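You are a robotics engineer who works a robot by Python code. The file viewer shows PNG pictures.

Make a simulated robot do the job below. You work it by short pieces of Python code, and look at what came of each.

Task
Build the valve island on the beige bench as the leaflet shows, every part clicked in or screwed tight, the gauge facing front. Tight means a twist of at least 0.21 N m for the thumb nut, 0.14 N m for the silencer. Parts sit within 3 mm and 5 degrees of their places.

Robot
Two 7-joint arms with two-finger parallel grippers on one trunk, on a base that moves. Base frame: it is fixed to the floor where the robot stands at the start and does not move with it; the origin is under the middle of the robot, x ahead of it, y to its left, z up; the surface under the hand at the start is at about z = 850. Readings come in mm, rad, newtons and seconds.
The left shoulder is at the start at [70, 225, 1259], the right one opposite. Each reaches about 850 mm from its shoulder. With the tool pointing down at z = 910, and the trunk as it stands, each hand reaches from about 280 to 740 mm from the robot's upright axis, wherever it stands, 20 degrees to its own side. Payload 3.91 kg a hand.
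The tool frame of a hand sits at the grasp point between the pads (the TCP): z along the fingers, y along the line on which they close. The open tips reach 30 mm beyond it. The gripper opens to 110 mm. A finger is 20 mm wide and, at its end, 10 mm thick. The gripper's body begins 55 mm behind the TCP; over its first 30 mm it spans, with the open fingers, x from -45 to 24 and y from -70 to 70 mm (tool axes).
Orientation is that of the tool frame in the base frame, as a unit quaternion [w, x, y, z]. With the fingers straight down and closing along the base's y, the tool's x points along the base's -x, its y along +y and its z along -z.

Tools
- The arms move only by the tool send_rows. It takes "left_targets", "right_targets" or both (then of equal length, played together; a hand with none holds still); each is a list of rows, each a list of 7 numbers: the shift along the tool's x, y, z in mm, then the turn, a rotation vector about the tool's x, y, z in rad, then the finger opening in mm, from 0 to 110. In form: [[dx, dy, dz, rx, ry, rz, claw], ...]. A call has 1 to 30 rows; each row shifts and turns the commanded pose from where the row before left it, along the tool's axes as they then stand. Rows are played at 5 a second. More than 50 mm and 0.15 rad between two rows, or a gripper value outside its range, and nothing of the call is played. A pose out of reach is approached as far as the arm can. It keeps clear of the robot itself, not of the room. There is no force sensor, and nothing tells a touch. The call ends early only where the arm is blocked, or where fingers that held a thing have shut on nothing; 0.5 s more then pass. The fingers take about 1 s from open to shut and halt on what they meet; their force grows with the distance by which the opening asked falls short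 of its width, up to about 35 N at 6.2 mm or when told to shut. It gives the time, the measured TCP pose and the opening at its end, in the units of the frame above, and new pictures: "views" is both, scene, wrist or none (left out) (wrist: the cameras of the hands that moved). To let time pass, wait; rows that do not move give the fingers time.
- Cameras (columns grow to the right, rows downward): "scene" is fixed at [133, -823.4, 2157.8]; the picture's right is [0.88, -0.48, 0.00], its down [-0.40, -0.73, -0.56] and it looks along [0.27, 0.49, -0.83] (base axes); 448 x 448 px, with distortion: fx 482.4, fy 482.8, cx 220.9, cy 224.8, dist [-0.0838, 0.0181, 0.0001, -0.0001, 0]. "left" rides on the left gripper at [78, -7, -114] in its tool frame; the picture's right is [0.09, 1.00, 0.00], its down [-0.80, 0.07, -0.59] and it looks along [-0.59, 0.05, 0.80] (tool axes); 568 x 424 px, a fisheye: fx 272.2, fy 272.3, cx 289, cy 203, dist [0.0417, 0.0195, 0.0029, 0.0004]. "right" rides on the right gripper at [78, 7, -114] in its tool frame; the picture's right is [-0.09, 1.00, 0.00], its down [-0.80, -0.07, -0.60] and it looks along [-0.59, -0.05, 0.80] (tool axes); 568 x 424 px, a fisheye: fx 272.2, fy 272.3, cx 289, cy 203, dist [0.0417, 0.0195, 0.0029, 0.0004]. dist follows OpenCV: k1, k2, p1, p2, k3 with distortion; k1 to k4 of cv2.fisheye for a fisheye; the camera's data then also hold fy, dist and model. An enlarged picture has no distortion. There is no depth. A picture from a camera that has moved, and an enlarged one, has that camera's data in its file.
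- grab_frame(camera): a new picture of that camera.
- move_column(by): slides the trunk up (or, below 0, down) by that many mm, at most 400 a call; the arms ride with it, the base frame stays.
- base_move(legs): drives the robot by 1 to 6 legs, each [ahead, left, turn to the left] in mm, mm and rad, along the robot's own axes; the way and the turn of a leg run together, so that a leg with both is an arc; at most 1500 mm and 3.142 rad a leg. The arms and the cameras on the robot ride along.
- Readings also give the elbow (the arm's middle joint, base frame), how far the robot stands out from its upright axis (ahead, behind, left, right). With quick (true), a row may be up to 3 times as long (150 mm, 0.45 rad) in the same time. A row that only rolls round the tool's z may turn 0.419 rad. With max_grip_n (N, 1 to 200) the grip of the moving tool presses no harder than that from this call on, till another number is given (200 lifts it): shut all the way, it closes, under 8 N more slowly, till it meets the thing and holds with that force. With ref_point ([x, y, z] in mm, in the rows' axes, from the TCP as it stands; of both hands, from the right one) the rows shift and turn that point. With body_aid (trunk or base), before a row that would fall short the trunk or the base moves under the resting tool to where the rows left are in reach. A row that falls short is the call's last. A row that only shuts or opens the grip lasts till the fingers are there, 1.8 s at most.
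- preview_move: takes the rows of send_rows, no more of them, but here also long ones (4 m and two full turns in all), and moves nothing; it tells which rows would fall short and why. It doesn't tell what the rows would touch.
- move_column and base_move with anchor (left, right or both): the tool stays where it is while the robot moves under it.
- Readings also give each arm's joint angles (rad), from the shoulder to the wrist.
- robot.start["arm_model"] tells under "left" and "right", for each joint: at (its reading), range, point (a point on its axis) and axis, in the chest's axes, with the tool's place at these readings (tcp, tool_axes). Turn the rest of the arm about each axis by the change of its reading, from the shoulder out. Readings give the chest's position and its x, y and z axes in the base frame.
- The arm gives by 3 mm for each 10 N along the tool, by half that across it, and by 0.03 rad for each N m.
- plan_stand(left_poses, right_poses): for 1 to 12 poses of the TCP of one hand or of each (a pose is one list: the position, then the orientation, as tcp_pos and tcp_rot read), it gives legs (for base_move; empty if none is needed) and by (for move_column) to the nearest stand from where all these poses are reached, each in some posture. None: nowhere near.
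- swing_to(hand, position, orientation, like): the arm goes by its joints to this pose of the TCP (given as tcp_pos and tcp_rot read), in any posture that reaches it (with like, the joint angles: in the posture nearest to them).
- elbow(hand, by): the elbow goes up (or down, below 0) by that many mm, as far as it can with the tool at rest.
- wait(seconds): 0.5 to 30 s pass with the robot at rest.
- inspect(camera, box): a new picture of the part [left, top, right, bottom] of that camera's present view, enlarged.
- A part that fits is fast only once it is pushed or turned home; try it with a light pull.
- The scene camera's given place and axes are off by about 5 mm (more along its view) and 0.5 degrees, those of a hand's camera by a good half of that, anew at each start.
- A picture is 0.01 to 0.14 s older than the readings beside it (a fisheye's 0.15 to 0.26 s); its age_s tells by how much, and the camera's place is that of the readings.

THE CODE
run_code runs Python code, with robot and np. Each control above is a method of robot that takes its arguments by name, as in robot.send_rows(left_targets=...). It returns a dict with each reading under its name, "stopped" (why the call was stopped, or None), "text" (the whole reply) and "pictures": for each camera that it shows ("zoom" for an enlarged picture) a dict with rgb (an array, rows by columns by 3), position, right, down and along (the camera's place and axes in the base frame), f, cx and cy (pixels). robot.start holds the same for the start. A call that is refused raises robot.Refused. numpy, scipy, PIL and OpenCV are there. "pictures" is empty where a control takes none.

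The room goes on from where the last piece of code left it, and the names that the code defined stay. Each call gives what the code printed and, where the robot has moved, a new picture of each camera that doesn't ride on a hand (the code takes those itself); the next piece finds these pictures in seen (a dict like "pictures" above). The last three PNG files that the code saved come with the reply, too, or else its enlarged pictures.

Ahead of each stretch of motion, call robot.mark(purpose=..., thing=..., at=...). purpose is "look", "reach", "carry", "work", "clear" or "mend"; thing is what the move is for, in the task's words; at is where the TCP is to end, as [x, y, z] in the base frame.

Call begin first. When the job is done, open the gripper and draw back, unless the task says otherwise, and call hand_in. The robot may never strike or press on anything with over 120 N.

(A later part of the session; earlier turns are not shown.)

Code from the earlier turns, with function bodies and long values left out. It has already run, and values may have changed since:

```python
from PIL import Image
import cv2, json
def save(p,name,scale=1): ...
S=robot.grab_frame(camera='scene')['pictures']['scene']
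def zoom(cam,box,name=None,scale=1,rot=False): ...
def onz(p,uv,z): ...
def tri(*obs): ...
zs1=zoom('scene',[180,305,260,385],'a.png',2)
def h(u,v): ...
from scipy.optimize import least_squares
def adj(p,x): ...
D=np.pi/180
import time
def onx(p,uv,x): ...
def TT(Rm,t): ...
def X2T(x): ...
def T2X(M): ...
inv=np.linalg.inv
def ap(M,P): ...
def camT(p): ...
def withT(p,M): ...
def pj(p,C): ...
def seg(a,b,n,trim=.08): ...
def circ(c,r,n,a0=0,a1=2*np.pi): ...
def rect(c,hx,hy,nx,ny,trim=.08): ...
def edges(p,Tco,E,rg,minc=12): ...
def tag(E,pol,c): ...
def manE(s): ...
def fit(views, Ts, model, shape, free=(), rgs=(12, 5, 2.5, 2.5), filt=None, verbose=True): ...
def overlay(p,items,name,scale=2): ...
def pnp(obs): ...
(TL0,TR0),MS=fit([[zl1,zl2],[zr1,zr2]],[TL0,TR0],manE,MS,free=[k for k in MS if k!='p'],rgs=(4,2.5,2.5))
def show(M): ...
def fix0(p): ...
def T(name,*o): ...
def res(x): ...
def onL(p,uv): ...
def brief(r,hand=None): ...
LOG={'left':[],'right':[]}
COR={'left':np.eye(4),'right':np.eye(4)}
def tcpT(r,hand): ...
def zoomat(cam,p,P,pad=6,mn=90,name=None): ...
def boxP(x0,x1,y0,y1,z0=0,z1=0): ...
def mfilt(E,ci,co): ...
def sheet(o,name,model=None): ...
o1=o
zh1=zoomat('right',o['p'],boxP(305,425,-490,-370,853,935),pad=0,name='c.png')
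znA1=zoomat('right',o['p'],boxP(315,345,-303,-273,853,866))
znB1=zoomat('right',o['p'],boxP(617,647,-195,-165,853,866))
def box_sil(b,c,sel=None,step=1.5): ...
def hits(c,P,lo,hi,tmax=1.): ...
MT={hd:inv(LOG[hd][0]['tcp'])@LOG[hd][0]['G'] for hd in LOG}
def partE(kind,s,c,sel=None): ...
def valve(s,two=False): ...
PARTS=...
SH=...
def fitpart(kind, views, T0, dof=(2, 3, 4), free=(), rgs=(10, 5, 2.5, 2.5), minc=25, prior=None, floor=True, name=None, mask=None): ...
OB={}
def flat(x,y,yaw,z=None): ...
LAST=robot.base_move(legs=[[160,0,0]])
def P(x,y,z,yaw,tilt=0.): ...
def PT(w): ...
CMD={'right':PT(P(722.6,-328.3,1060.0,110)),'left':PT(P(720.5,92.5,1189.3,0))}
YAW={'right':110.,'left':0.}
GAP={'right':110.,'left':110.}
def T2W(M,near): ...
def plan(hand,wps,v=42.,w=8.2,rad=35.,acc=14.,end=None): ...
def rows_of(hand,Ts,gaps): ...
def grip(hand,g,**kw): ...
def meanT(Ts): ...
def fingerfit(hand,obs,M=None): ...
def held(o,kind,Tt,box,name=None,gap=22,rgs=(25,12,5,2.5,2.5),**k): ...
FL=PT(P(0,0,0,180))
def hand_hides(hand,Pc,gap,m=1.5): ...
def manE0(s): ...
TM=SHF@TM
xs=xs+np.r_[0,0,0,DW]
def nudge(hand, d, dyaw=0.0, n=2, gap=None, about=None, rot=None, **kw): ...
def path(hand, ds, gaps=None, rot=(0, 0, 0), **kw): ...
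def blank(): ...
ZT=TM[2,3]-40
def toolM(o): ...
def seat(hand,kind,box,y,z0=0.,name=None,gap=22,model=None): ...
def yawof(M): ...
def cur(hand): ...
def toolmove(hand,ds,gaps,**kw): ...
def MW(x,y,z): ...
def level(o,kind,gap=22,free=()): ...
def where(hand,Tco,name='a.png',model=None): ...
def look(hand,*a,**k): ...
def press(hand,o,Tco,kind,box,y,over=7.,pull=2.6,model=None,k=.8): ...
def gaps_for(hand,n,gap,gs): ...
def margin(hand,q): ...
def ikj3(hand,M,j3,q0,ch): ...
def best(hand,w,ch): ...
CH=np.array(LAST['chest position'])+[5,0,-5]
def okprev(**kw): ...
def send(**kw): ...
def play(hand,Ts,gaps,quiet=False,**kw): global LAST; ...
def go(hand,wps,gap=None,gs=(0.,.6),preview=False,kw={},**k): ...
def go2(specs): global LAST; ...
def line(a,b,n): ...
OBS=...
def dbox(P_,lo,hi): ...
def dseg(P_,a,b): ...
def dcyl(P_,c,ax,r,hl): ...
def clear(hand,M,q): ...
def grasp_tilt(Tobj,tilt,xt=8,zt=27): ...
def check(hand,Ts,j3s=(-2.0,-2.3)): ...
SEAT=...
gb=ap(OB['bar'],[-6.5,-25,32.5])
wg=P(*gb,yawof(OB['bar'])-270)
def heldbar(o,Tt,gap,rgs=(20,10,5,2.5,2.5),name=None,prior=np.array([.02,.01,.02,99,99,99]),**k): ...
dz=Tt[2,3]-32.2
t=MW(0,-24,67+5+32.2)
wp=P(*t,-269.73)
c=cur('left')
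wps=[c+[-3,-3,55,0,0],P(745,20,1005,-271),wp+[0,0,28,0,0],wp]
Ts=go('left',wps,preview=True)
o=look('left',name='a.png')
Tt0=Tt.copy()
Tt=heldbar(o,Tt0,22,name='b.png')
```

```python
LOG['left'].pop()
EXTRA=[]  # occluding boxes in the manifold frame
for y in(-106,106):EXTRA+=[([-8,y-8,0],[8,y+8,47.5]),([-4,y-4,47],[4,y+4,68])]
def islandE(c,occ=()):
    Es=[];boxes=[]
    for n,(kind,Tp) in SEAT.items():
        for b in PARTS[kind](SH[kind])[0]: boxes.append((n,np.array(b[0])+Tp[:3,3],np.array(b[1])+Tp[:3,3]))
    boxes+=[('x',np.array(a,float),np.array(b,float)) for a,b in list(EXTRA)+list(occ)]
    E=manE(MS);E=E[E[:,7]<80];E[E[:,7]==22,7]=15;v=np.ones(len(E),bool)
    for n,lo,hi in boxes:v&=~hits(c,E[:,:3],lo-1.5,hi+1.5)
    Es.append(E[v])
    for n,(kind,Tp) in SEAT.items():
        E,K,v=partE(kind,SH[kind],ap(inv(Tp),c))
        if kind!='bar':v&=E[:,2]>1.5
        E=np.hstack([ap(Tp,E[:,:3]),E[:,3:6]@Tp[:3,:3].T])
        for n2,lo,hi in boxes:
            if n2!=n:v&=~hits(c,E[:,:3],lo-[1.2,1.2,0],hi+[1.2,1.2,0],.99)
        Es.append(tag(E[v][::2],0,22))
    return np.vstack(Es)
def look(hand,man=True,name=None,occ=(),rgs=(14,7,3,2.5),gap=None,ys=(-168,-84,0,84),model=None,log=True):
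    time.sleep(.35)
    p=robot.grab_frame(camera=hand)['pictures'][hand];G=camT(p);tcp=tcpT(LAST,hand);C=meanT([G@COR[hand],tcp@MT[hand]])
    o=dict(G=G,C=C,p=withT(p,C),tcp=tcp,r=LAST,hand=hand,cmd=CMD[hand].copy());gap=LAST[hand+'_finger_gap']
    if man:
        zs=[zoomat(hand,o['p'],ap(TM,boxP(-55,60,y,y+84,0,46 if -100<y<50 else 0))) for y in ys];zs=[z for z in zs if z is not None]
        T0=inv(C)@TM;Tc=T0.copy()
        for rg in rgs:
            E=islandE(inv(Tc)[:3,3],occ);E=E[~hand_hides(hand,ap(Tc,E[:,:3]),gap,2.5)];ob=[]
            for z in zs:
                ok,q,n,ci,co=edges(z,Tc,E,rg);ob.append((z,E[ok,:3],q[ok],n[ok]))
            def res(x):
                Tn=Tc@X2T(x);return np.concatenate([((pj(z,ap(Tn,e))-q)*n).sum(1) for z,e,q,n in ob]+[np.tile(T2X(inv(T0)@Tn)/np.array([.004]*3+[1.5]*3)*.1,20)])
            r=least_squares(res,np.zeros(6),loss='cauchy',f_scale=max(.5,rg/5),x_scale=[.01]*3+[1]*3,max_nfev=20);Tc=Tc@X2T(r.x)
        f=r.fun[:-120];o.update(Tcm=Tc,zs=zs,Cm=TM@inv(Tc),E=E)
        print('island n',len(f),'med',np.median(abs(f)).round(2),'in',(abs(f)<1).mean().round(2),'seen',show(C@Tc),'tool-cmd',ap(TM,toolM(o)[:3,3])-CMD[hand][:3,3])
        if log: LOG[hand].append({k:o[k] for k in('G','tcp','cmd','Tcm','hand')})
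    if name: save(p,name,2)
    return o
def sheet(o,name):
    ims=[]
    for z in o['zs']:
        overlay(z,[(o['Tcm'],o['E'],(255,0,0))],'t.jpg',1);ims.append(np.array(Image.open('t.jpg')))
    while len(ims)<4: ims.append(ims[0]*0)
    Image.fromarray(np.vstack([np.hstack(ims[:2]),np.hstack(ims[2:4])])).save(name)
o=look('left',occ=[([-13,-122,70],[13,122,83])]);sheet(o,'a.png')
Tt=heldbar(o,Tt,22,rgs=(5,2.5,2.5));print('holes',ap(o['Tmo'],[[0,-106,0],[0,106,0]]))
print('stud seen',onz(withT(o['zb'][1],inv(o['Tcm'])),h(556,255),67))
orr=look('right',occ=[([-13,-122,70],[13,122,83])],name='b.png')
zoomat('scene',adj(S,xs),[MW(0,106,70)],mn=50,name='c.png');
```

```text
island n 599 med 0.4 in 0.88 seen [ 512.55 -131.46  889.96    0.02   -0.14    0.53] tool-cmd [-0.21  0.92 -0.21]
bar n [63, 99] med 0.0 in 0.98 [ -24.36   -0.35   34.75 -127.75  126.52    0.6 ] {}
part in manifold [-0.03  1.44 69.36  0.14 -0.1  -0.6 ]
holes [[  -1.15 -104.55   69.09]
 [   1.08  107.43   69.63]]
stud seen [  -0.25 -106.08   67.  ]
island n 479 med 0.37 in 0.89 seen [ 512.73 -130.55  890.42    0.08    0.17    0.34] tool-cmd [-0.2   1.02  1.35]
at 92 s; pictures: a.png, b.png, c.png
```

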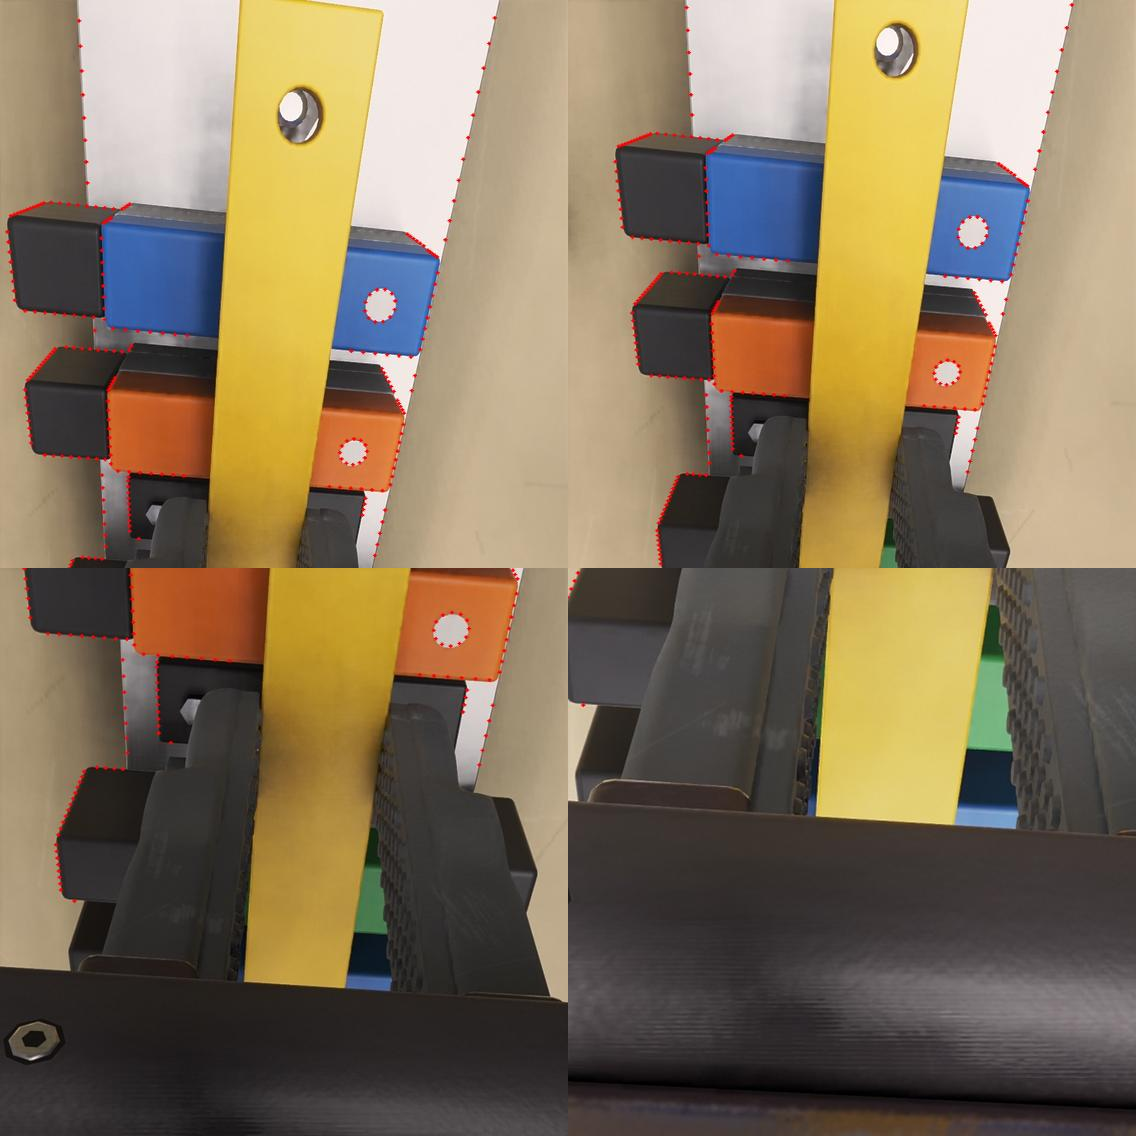

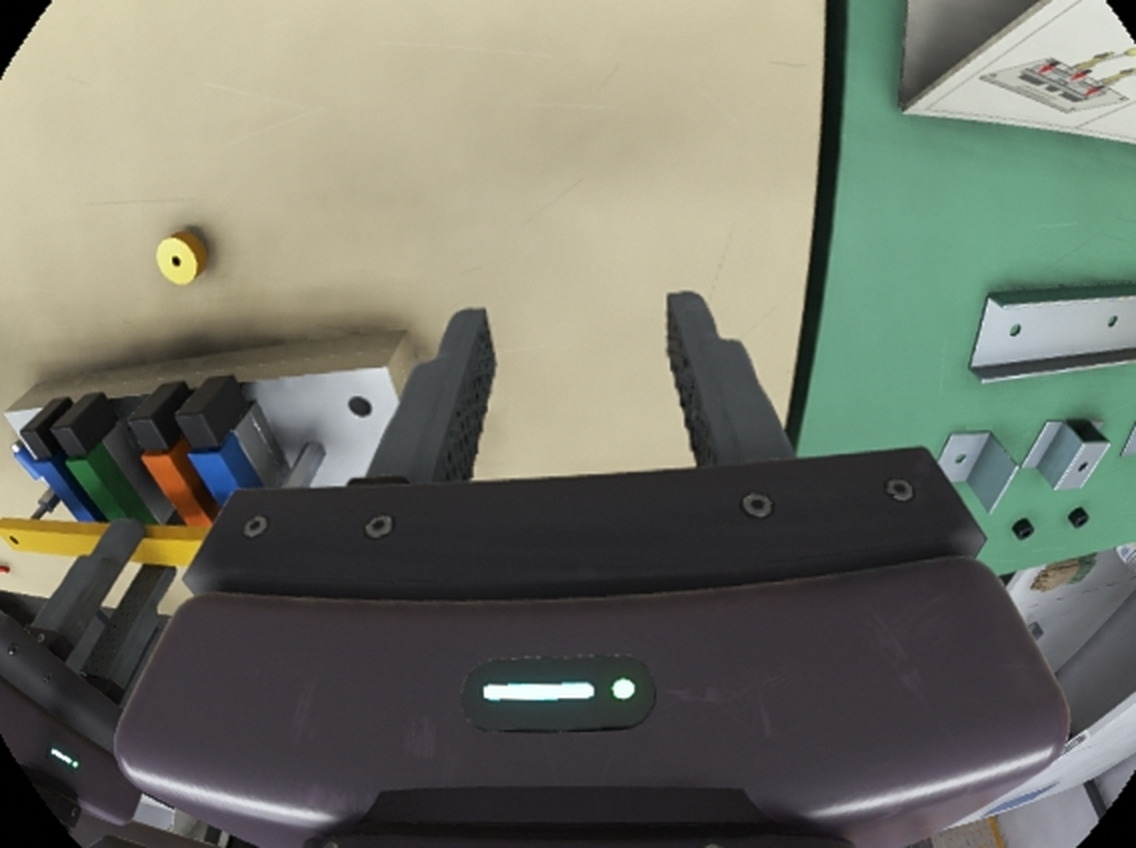

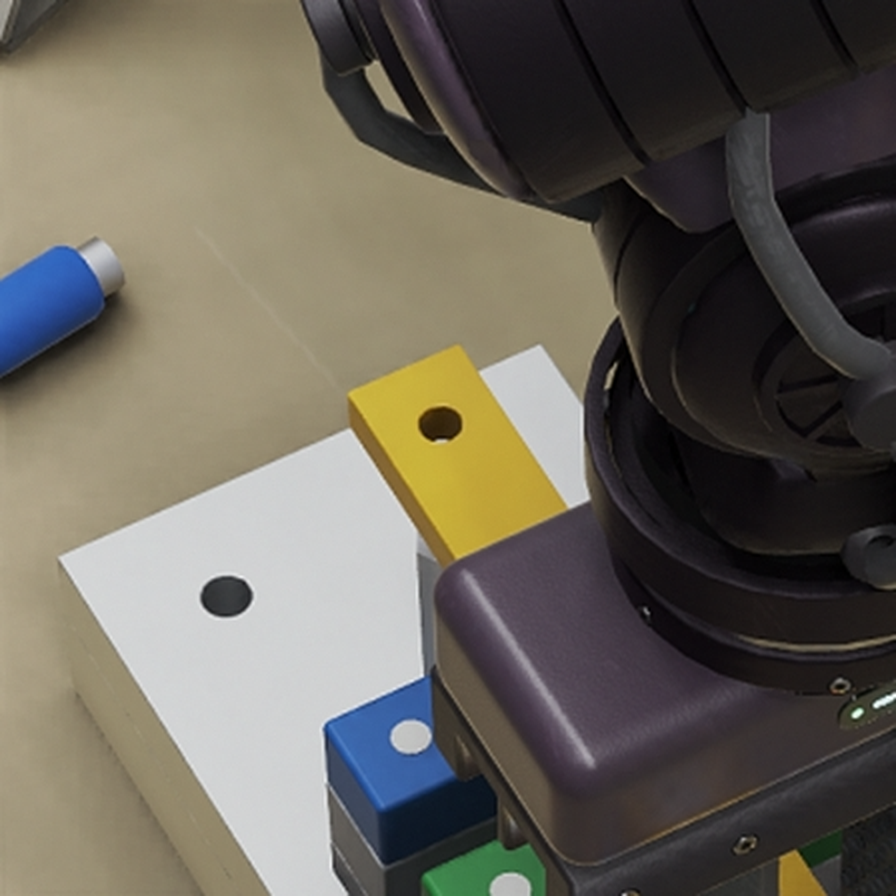

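```python
path('left',[[.1,-1.2,0],[.1,-1.2,-1],[.1,-1.2,-3],[.1,-1.2,-5.5],[.1,-1.2,-8]],rot=(0,0,.6))
o=look('left',occ=[([-13,-122,60],[13,122,80])],name='a.png')
Tt=heldbar(o,Tt,22,rgs=(8,4,2.5,2.5));print('holes',ap(o['Tmo'],[[0,-106,0],[0,106,0]]))
zoom('right',[0,215,90,305],'b.png');
```

```text
left [ 511.7 -156.8  985. ] yaw,tx,ty [90.89  0.73  0.09] gap 21.5 q [ 1.87 -0.3  -1.85  1.5  -1.23  0.31 -1.32] el [ 502.3  122.4 1339.1]
t 93.5 stopped None chest [ 166.4   -3.9 1259.2]
  rows 5 meas-cmd [-2.42 -0.8  -0.3 ] [-0.08 -0.73 -0.02]
island n 568 med 0.3 in 0.88 seen [ 513.37 -131.53  888.17   -0.1    -0.26    0.26] tool-cmd [-1.23 -0.41  1.16]
bar n [64, 99] med 0.03 in 0.99 [ -24.51   -0.23   34.25 -126.7   126.2    -0.56] {}
part in manifold [-1.39 -0.58 63.49  1.95 -0.18  0.37]
holes [[  -0.7  -106.52   59.88]
 [  -2.09  105.35   67.1 ]]
at 94 s; pictures: scene, a.png, b.png
```

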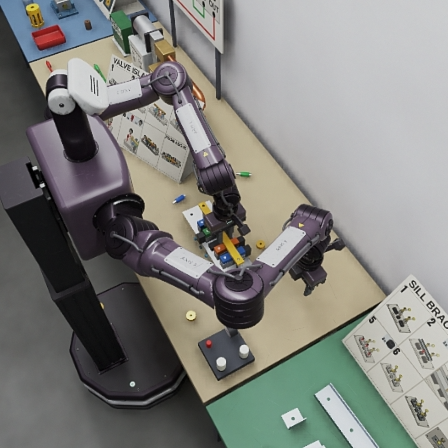

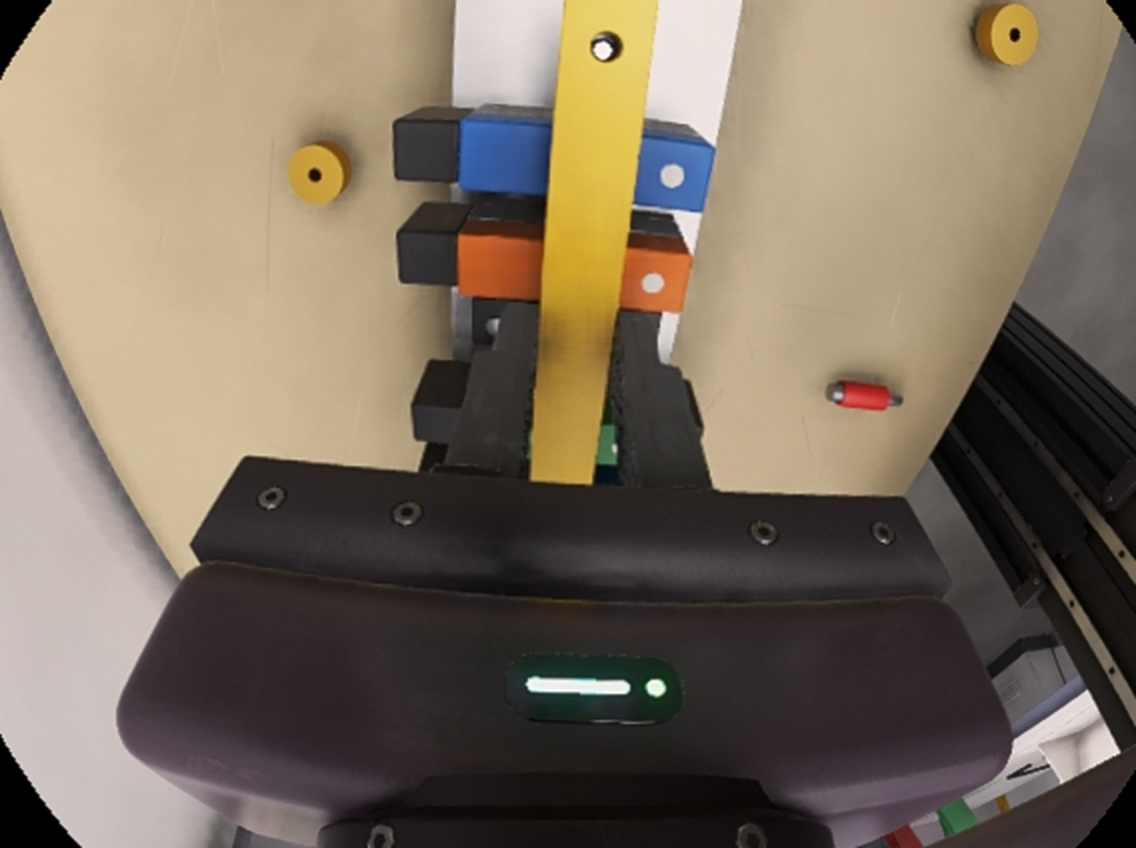

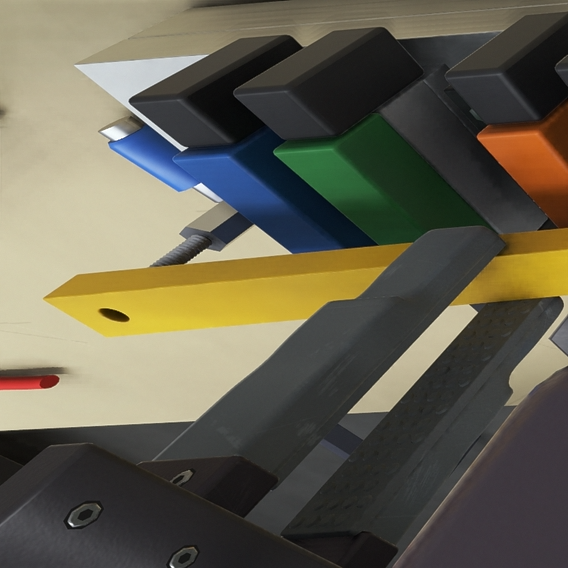

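```python
path('left',[[.6,.3,0],[1.3,.5,0],[1.3,.5,-1]],rot=(0,0,-.37))
o=look('left',occ=[([-13,-122,58],[13,122,80])])
Tt=heldbar(o,Tt,22,rgs=(8,4,2.5,2.5));print('holes',ap(o['Tmo'],[[0,-106,0],[0,106,0]]))
zoom('right',[0,215,90,305],'b.png');
```

```text
left [ 515.  -156.   983.7] yaw,tx,ty [90.49 -0.08  0.08] gap 21.5 q [ 1.87 -0.28 -1.86  1.51 -1.21  0.3  -1.32] el [ 504.4  123.6 1335.5]
t 94.3 stopped None chest [ 166.7   -4.  1259.1]
  rows 3 meas-cmd [-0.42 -0.51 -0.6 ] [-0.08  0.08  0.01]
island n 555 med 0.3 in 0.88 seen [ 515.06 -130.98  889.13   -0.14   -0.21    0.31] tool-cmd [-1.19 -0.32 -0.75]
bar n [64, 100] med 0.04 in 0.99 [ -24.69   -0.18   33.64 -125.88  125.71   -1.45] {}
part in manifold [ 0.19 -0.25 60.87  2.28 -0.56  0.02]
holes [[   0.25 -106.16   56.65]
 [   0.13  105.67   65.08]]
at 94 s; pictures: scene, b.png
```

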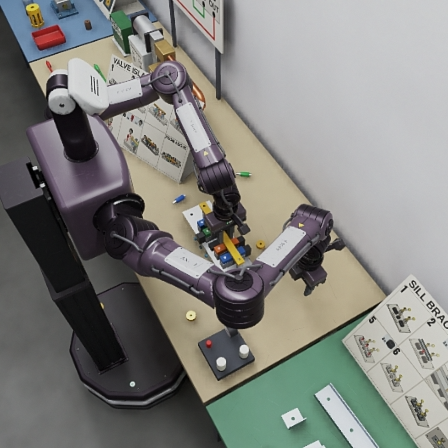

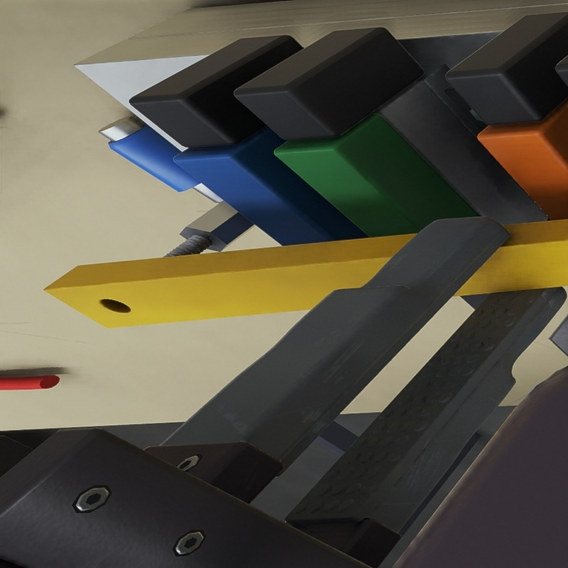

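```python
pv=ap(CMD['left'],[0,0,29]);c=CMD['left'];Ts=[]
for f,dz in((.3,1.5),(.6,3.5),(.85,6),(1,8.5),(1,11),(1,13)):
    Rr=cv2.Rodrigues(np.array([-2.2*D*f,0,0]))[0];Ts.append(TT(Rr@c[:3,:3],pv+Rr@(c[:3,3]-pv)+[-.1,.15,-dz]))
play('left',Ts,[0]*6)
o=look('left',occ=[([-13,-122,46],[13,122,62])],name='a.png')
Tt=heldbar(o,Tt,22,rgs=(8,4,2.5,2.5));print('holes',ap(o['Tmo'],[[0,-106,0],[0,106,0]]))
zoom('right',[0,205,90,295],'b.png');
```

```text
left [ 515.5 -153.4  972.9] yaw,tx,ty [90.65 -2.27 -0.01] gap 21.5 q [ 1.84 -0.25 -1.87  1.55 -1.17  0.25 -1.31] el [ 511.5  135.7 1324. ]
t 95.8 stopped None chest [ 166.4   -3.9 1259.2]
  rows 6 meas-cmd [0.18 0.83 1.62] [ 0.01  0.07 -0.15]
island n 513 med 0.28 in 0.89 seen [ 514.63 -130.05  889.32   -0.16   -0.24    0.24] tool-cmd [-0.69  0.25  0.79]
bar n [65, 94] med 0.0 in 0.98 [ -24.99   -0.23   33.74 -125.86  125.64   -1.27] {}
part in manifold [ 0.54  0.6  48.38  0.09 -0.69  0.26]
holes [[   1.02 -105.4    48.22]
 [   0.06  106.6    48.54]]
at 96 s; pictures: scene, a.png, b.png
```

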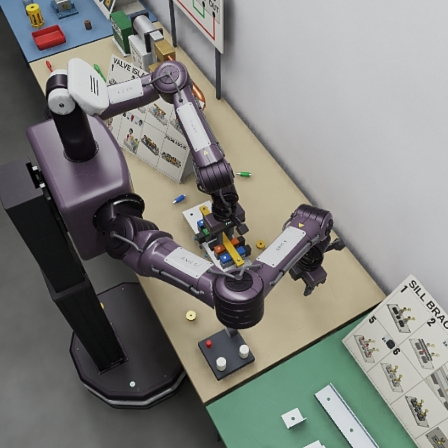

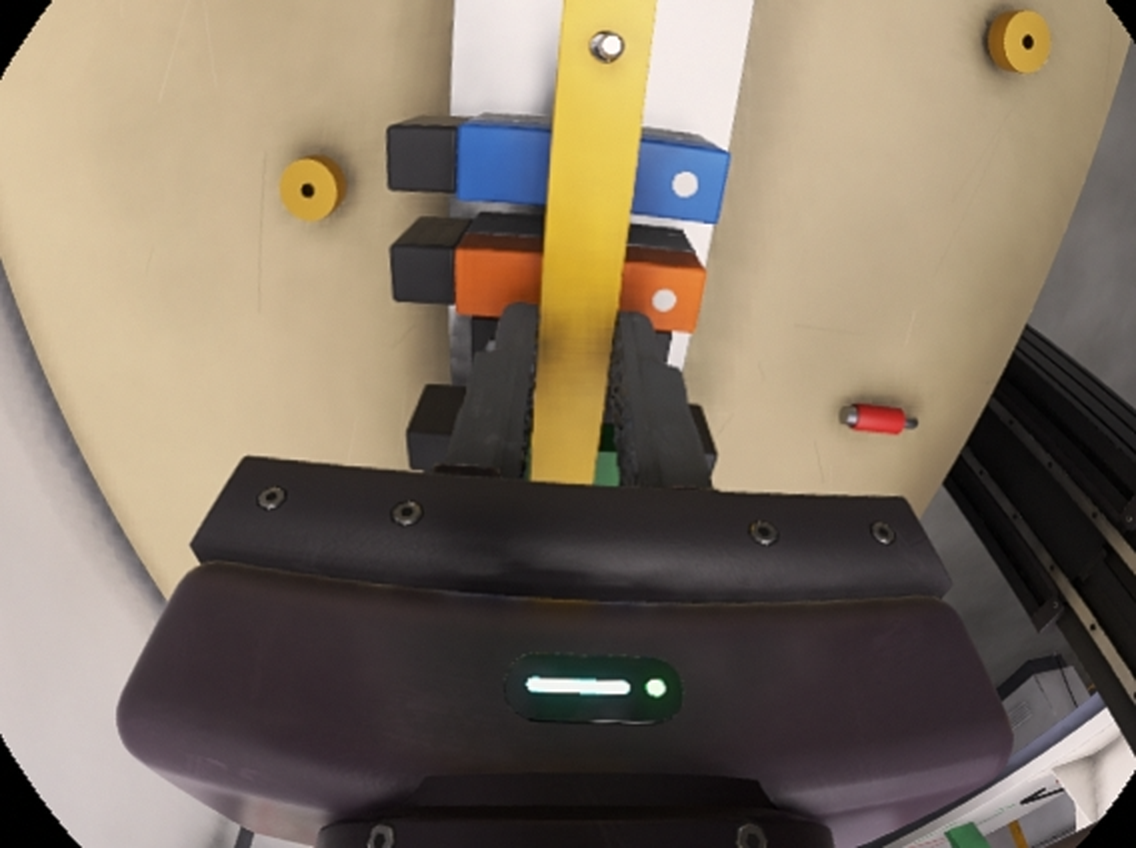

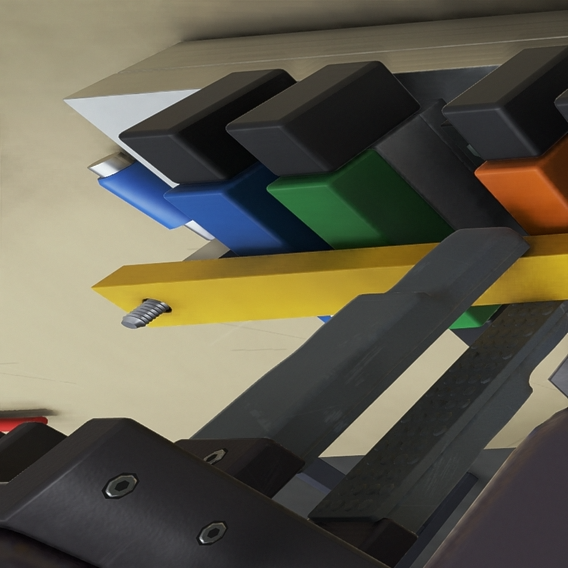

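```python
path('left',[[-.3,-.5,-2],[-.3,-.5,-4]])
o=look('left',occ=[([-13,-122,46],[13,122,62])])
Tt=heldbar(o,Tt,22,rgs=(8,4,2.5,2.5));print('holes',ap(o['Tmo'],[[0,-106,0],[0,106,0]]))
ob4=o;pp=withT(o['p'],o['Cm'])
znA4=zoomat('left',pp,boxP(315,345,-303,-273,850,864),name='a.png');znB4=zoomat('left',pp,boxP(618,648,-197,-167,850,864),name='b.png')
def cylE(c,R,z0,z1,n=48,sel=None):
    # silhouette of an upright cylinder seen from c
    a=np.arctan2(c[1],c[0]) if sel is None else sel[0];dd=np.hypot(c[0],c[1]);b=(np.arccos(min(R/dd,1.)) if sel is None else sel[1])
    E=[circ([0,0,z1],R,n,a+b,a+2*np.pi-b),circ([0,0,z0],R,n//2,a-b,a+b+1e-6)]
    for s in(-1,1):
        p=R*np.array([np.cos(a+s*b),np.sin(a+s*b),0]);E.append(seg(p+[0,0,z0],p+[0,0,z1],n//4))
    return np.vstack(E),(a,b)
_partE=partE
ROUND={}
def partE(kind,s,c,sel=None):
    if kind in ROUND:
        E,K=ROUND[kind](s,c,sel);return E,K,np.ones(len(E),bool)
    return _partE(kind,s,c,sel)
def nutE(s,c,sel):
    E,K=cylE(c,s['R'],s['z0'],s['H'],sel=sel);return np.vstack([E,circ([0,0,s['H']],s['r'],32)]),K
ROUND['nut']=nutE;SH['nut']=dict(R=14.,H=12.,z0=0.,r=3.3)
def blob(z,thr=60):
    im=z['rgb'].astype(int);y=((im[...,0]-im[...,2])>75).astype(np.uint8);n,lab,stt,cen=cv2.connectedComponentsWithStats(y)
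    k=min([i for i in range(1,n) if stt[i,4]>1500],key=lambda i:np.linalg.norm(cen[i]-284));from scipy.ndimage import binary_fill_holes
    m=binary_fill_holes(lab==k)&(im.sum(2)<thr*3);yy,xx=np.nonzero(m);return xx.mean(),yy.mean()
VB_=[(znB1,o1['Cm'],None,0),(znB4,o['Cm'],None,0)];VA_=[(znA1,o1['Cm'],'right',110),(znA4,o['Cm'],None,0)]
for nm,V in(('nutB',VB_),('nutA',VA_)):
    X,e=tri(*[(withT(v[0],v[1]),blob(v[0])) for v in V]);print(X,e)
    OB[nm],sn=fitpart('nut',V,flat(X[0],X[1],0),dof=(3,4),free=('R','H','r','z0'),floor=False,rgs=(12,6,3,2.5),name='b.png' if nm=='nutB' else 'a.png')
```

```text
left [ 515.5 -153.4  972.9] yaw,tx,ty [90.65 -2.19 -0.09] gap 21.5 q [ 1.84 -0.25 -1.87  1.55 -1.17  0.25 -1.31] el [ 509.6  132.5 1328.4]
t 96.2 stopped None chest [ 166.2   -3.  1258.4]
  rows 2 meas-cmd [0.48 1.33 5.62] [ 0.09 -0.01 -0.15]
island n 511 med 0.26 in 0.89 seen [ 514.65 -130.25  890.52   -0.03   -0.33    0.27] tool-cmd [-0.37  1.16  3.66]
bar n [63, 94] med 0.0 in 0.98 [ -24.49   -0.23   33.88 -125.96  125.71   -1.04] {}
part in manifold [ 0.58  0.46 47.09 -0.18 -0.69  0.24]
holes [[   1.01 -105.54   47.43]
 [   0.14  106.46   46.75]]
[ 632.1  -177.73  865.21] [0.02021319096858806, 0.020213190968560932]
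nut n [112, 111] med 0.14 in 0.91 [ 632.05 -177.72  849.1     0.      0.      0.  ] {'R': 13.72, 'H': 16.17, 'r': 3.34, 'z0': 4.76}
[ 328.83 -288.2   865.42] [0.07500667240824266, 0.07500667240829673]
nut n [49, 107] med 0.19 in 0.87 [ 328.8  -288.16  849.1     0.      0.      0.  ] {'R': 13.73, 'H': 16.37, 'r': 3.32, 'z0': 0.83}
at 96 s; pictures: scene, b.png, a.png
```

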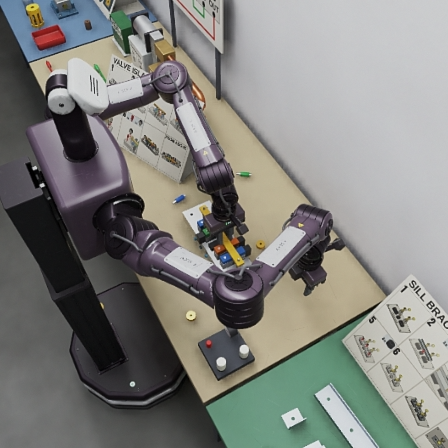

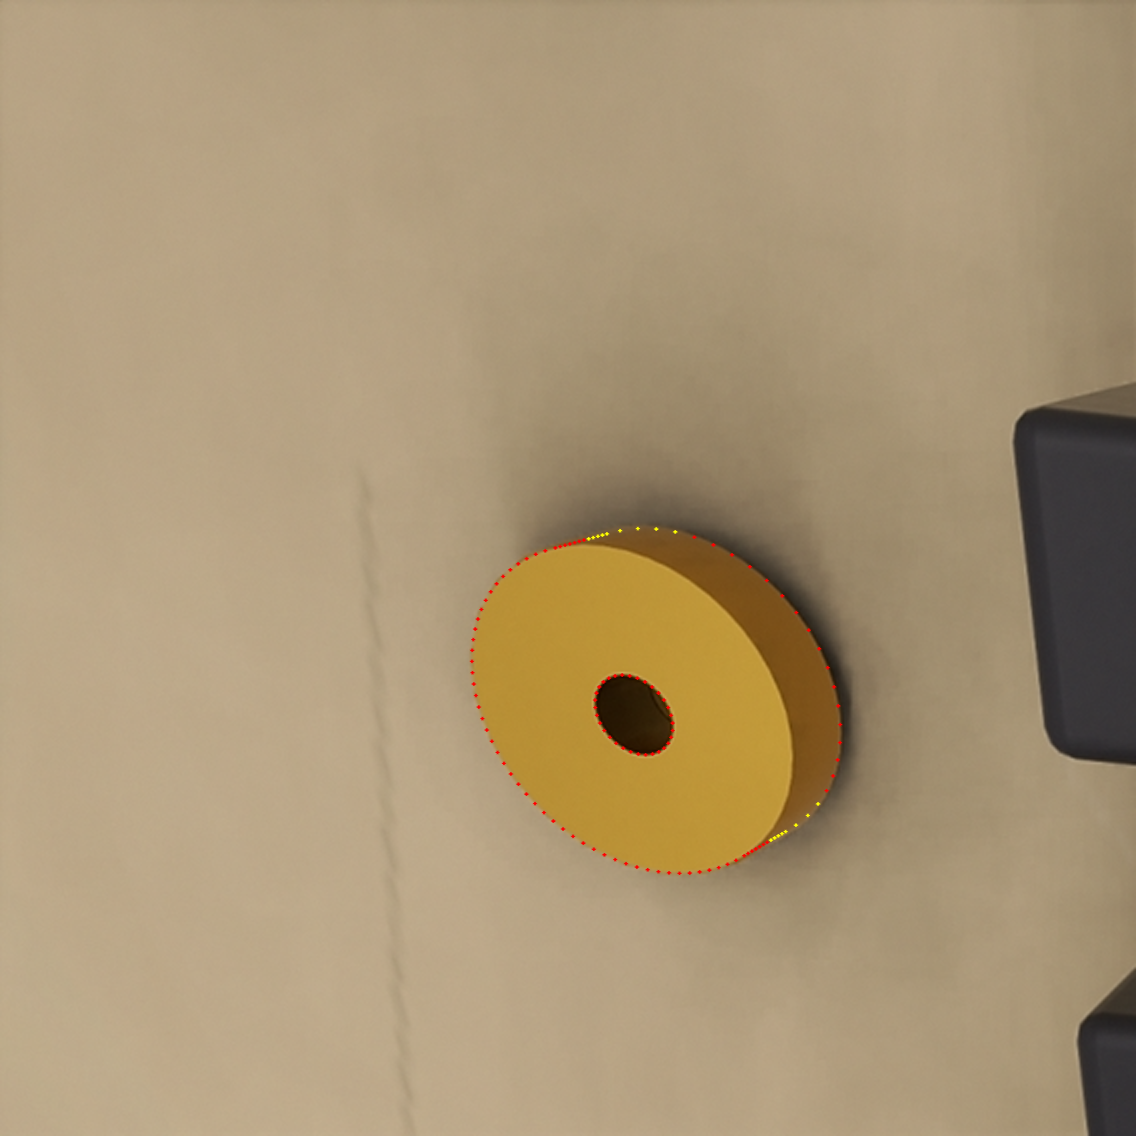

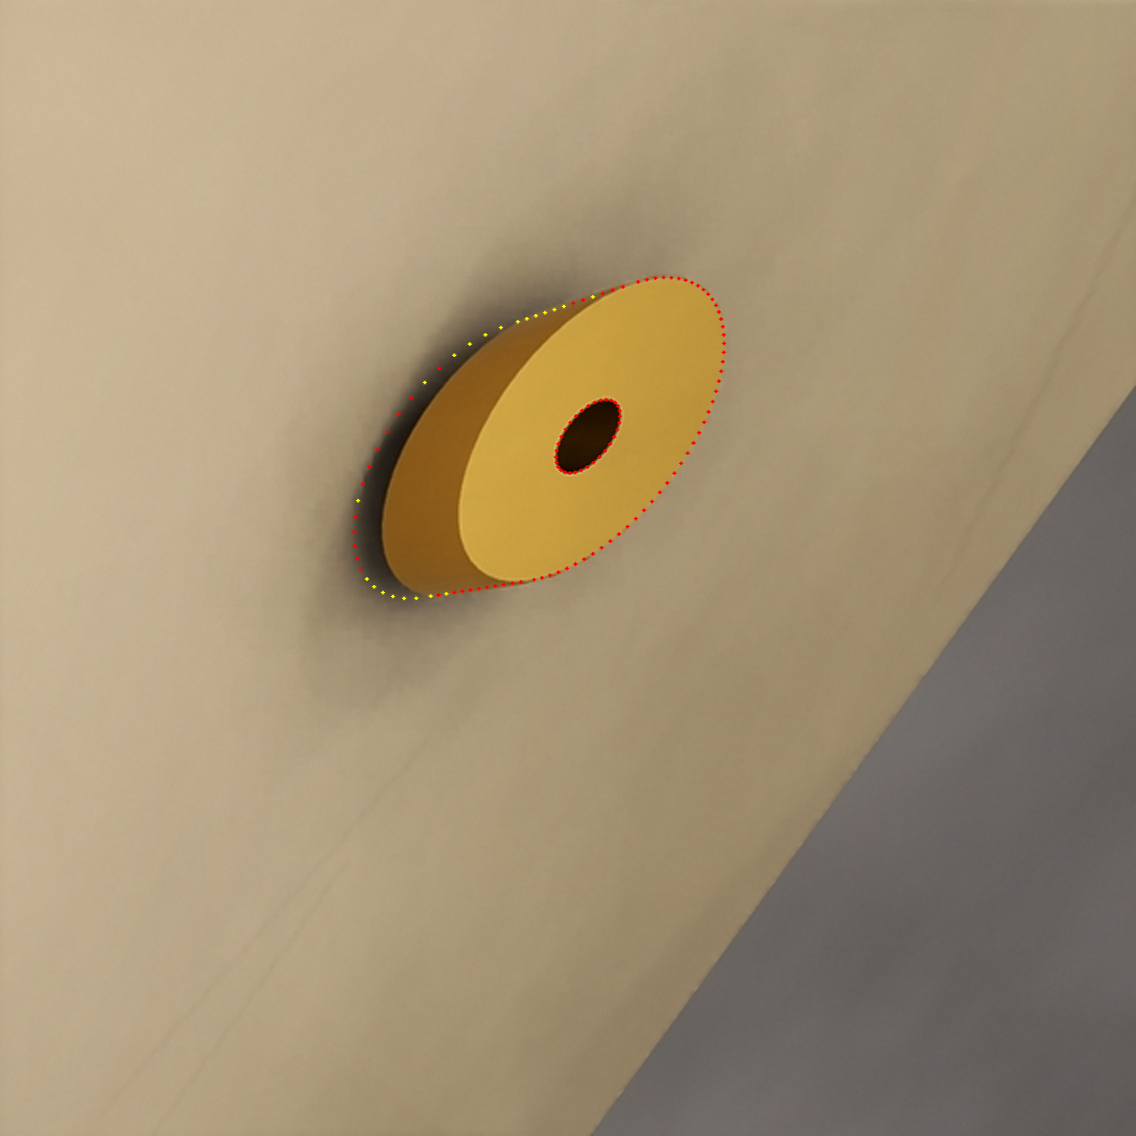

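```python
SH['nut'].update(R=13.73,H=16.2,r=3.33,z0=5.)
SEAT['bar']=('bar',flat(.4,.4,.2,47))
robot.mark(purpose='clear',thing='yellow clamp bar',at=[514,-155,1010])
path('left',[[0,0,3],[0,0,3]],gaps=[0,44])
nx,ny=OB['nutB'][:2,3];wg=P(nx+.7,ny-.5,ZT+34.5,-160);c=cur('left')
robot.mark(purpose='reach',thing='first thumb nut',at=list(map(float,wg[:3])))
go('left',[P(c[0],c[1],1005,-268),P(nx,ny,990,-175),wg+[0,0,40,0,0],wg],rad=25)
o=look('left',man=False,name='a.png')
NB=boxP(-14,14,-14,14,0,16)
def heldround(o,kind,Tt,box,gap,rgs=(20,10,5,2.5,2.5),name=None,dof=(3,4,5),free=(),minc=20,mask=None,prior=None):
    hand=o['hand'];z=zoomat(hand,withT(o['p'],MT[hand]),ap(Tt,box),pad=14)
    Tt2,s=fitpart(kind,[(z,MT[hand],hand,gap)],Tt,dof=dof,rgs=rgs,name=name,floor=False,free=free,minc=minc,mask=mask,prior=prior)
    o['Tco']=inv(MT[hand])@Tt2;o['zp']=z
    if 'Tcm' in o: o['Tmo']=inv(o['Tcm'])@o['Tco'];print('  part in manifold',o['Tmo'][:3,3],'axis',o['Tmo'][:2,2]/D)
    return Tt2
Tt=heldround(o,'nut',FL@TT(np.eye(3),[0,0,-34.5]),NB,44,name='b.png')
```

```text
left [ 514.6 -154.5  971. ] yaw,tx,ty [90.65 -2.19  0.07] gap 44.4 q [ 1.84 -0.25 -1.87  1.55 -1.17  0.25 -1.32] el [ 509.2  133.1 1324. ]
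t 98.0 stopped None chest [ 168.    -3.5 1257.5]
  rows 2 meas-cmd [-0.42  0.23  0.72] [-0.07 -0.01 -0.15]
Traceback (most recent call last):
  File "code52", line 32, in go
    return play(hand,Ts,gaps,**kw)
  File "code52", line 19, in play
    LAST=send(**{hand+'_targets':rows[i:i+30]},**kw);j=min(i+30,len(rows))-1
  File "code52", line 11, in send
    okprev(**{k:v for k,v in kw.items() if k.endswith('_targets')})
    ~~~~~~^^^^^^^^^^^^^^^^^^^^^^^^^^^^^^^^^^^^^^^^^^^^^^^^^^^^^^^^^
  File "code52", line 8, in okprev
    if 'every row is in reach' not in t: raise RuntimeError('preview: '+t)
                                         ^^^^^^^^^^^^^^^^^^^^^^^^^^^^^^^^^
RuntimeError: preview: left hand would fall short: row 11, 12, 13, 14, 16, 18 (row 11: the arm would meet the robot's body; short by 10.0 mm and 0.14 rad; no clear posture reaches the last pose from here; it does with the base 100.0 mm ahead and 0.0 to the left; it does with the tool turned by [-0.105, -0.244, 0.0] rad about the base axes; with body_aid the robot looks for a place from which the rows are in reach)
at 98 s; pictures: scene
```

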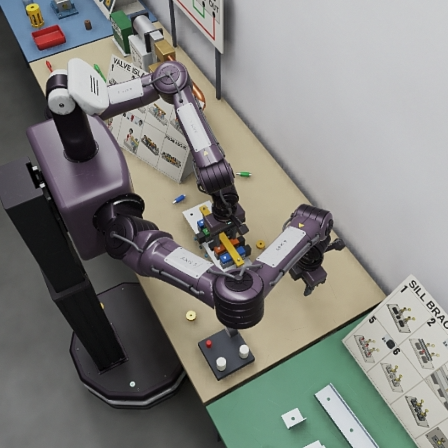

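```python
a=adj(zs1,xs);b=withT(zh1,o1['Cm'])
HP={}
for n,u,v in[('silB',(716,492),(464,761)),('silF',(461,632),(626,826)),('plug',(324,416),(422,1006))]:
    HP[n],e=tri((a,h(*u)),(b,h(*v)));print(n,HP[n],e)
poses=[P(329,-288,884,180),P(329,-288,990,180),P(514,-237,1005,180),P(400,-466,930,180),P(400,-466,990,180),P(328,-467,930,180),P(328,-467,990,180),P(487,-276,990,180),P(541,-276,950,180),P(328,-395,915,180),P(328,-395,990,180),P(400,-395,1010,180),P(486,14,935,180),P(540,14,950,180),P(540,14,1030,180)]
res_=[]
for dx in(-220,-180,-140,-100):
    for dy in(-80,-130,-180,-230):
        for dz in(0,80):
            ms=[best('right',w,CH+[dx,dy,dz]) for w in poses];res_.append((min(m[0] for m in ms),dx,dy,dz,int(np.argmin([m[0] for m in ms])),min((m[1][3] if m[1] is not None else -1) for m in ms)))
for r_ in sorted(res_,reverse=True)[:16]:print(np.array(r_))
```

```text
silB [ 400.67 -466.42  920.04] [0.2073179287198542, 0.20731792872004481]
silF [ 330.74 -466.81  919.86] [0.2676623493447382, 0.26766234934458577]
plug [ 331.09 -397.06  896.19] [0.8431290204282088, 0.8431290204282545]
[   0.14 -140.    -80.     80.     13.      0.8 ]
[   0.04 -100.    -80.     80.      1.      1.06]
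[   0.04 -100.   -130.     80.     13.      0.72]
[  -0.03 -180.    -80.     80.     13.      0.59]
[  -0.1  -100.   -130.      0.      6.      0.96]
[  -0.1  -140.    -80.      0.      6.      1.02]
[  -0.1  -180.    -80.      0.      6.      0.65]
[  -0.11 -100.    -80.      0.      4.      1.26]
[  -0.11 -140.   -130.      0.      6.      0.7 ]
[  -0.13 -140.   -130.     80.     13.      0.63]
[  -0.19 -100.   -180.      0.     13.      0.75]
[  -0.27 -100.   -180.     80.     13.      0.62]
[  -9 -100 -230   80   12   -1]
[  -9 -100 -230    0   13   -1]
[  -9 -140 -180   80   13   -1]
[  -9 -140 -180    0   13   -1]
at 98 s; pictures: none, as the robot has not moved
```

```python
def go2(specs,preview=False):
    global LAST
    pl={}
    for hand,(wps,gap,gs,delay) in specs.items():
        Ts,yaw=plan(hand,wps);pl[hand]=[[CMD[hand]]*delay+Ts,[GAP[hand]]*delay+gaps_for(hand,len(Ts),gap,gs),yaw]
    n=max(len(v[0]) for v in pl.values());assert n<=30,n;kw={}
    for hand,v in pl.items():
        v[1]=v[1]+[v[1][-1]]*(n-len(v[0]));v[0]=v[0]+[v[0][-1]]*(n-len(v[0]));kw[hand+'_targets']=rows_of(hand,v[0],v[1])
    if preview:
        print(n,robot.preview_move(**kw)['text'],min(np.linalg.norm((a-b)[:2,3]) for a,b in zip(pl['left'][0],pl['right'][0])));return pl
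    LAST=send(**kw)
    for hand,v in pl.items(): CMD[hand]=v[0][-1];GAP[hand]=v[1][-1];YAW[hand]=v[2];print(hand,'meas-cmd',np.array(LAST[hand+'_tcp_pos'])-CMD[hand][:3,3])
    brief(LAST)
    if LAST['stopped']: raise RuntimeError(LAST['text'])
CMD['right'][:3,3]+=[-.3,1.2,1.]
c=cur('left');wg=P(nx,ny,ZT+34.5,235)
spec={'left':([P(c[0],c[1],1020,-268),P(520,90,1140,-215,-5),P(530,270,1170,-150,-10)],None,(0,1),0),'right':([P(nx,ny,975,230),wg+[0,0,22,0,0]],44,(.1,.2),9)}
pl=go2(spec,True);check('left',pl['left'][0])
```

```text
20 every row is in reach 265.57052063363267
{'leaflet': ('fing', 94, 18, -2.0), 'welder': ('fing', 171, 18, -2.0), 'post': ('cam', 226, 18, -2.0), 'wall': ('cam', 203, 13, -2.0)}
at 98 s; pictures: scene
```

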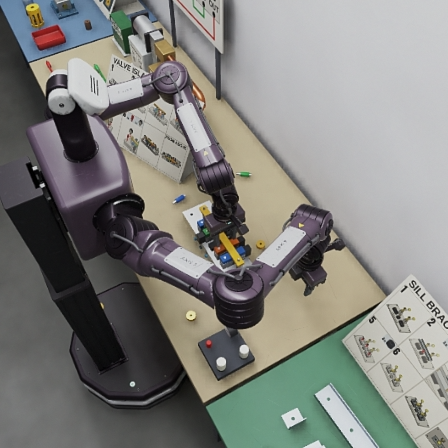

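```python
wg=P(nx,ny,ZT+34.5,200)
spec['right']=([P(nx,ny,975,200),wg+[0,0,14,0,0]],44,(.1,.2),9)
robot.mark(purpose='reach',thing='first thumb nut',at=list(map(float,wg[:3])))
go2(spec)
o=look('right',man=False,name='a.png')
NB=boxP(-14,14,-14,14,0,16)
def heldround(o,kind,Tt,box,gap,rgs=(20,10,5,2.5,2.5),name=None,dof=(3,4,5),free=(),minc=20,mask=None,prior=None):
    hand=o['hand'];z=zoomat(hand,withT(o['p'],MT[hand]),ap(Tt,box),pad=14)
    Tt2,s=fitpart(kind,[(z,MT[hand],hand,gap)],Tt,dof=dof,rgs=rgs,name=name,floor=False,free=free,minc=minc,mask=mask,prior=prior)
    o['Tco']=inv(MT[hand])@Tt2;o['zp']=z
    if 'Tcm' in o: o['Tmo']=inv(o['Tcm'])@o['Tco'];print('  part in manifold',o['Tmo'][:3,3],'axis',o['Tmo'][:2,2]/D)
    return Tt2
Tt=heldround(o,'nut',FL@TT(np.eye(3),[0,0,-48.5]),NB,44,name='b.png')
```

```text
left meas-cmd [-1.5 -0.6  1. ]
right meas-cmd [-0.35 -0.08  1.3 ]
left [ 528.5  269.4 1171. ] yaw,tx,ty [-149.99   -5.06    8.64] gap 44.4 q [ 2.79  0.9  -2.45  2.08 -1.46  0.82 -0.16] el [ 313.5  452.2 1437.1]
right [ 631.7 -177.8  898.9] yaw,tx,ty [-159.61   -0.04    0.23] gap 43.6 q [ 1.81  0.61 -2.22  1.76 -1.03  0.1  -0.8 ] el [ 483.2 -382.1 1309.3]
t 102.9 stopped None chest [ 166.     0.  1259.6]
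nut n [97] med 0.23 in 0.86 [  0.67  -0.23  49.97 180.    -0.     0.  ] {}
at 103 s; pictures: scene, a.png, b.png
```

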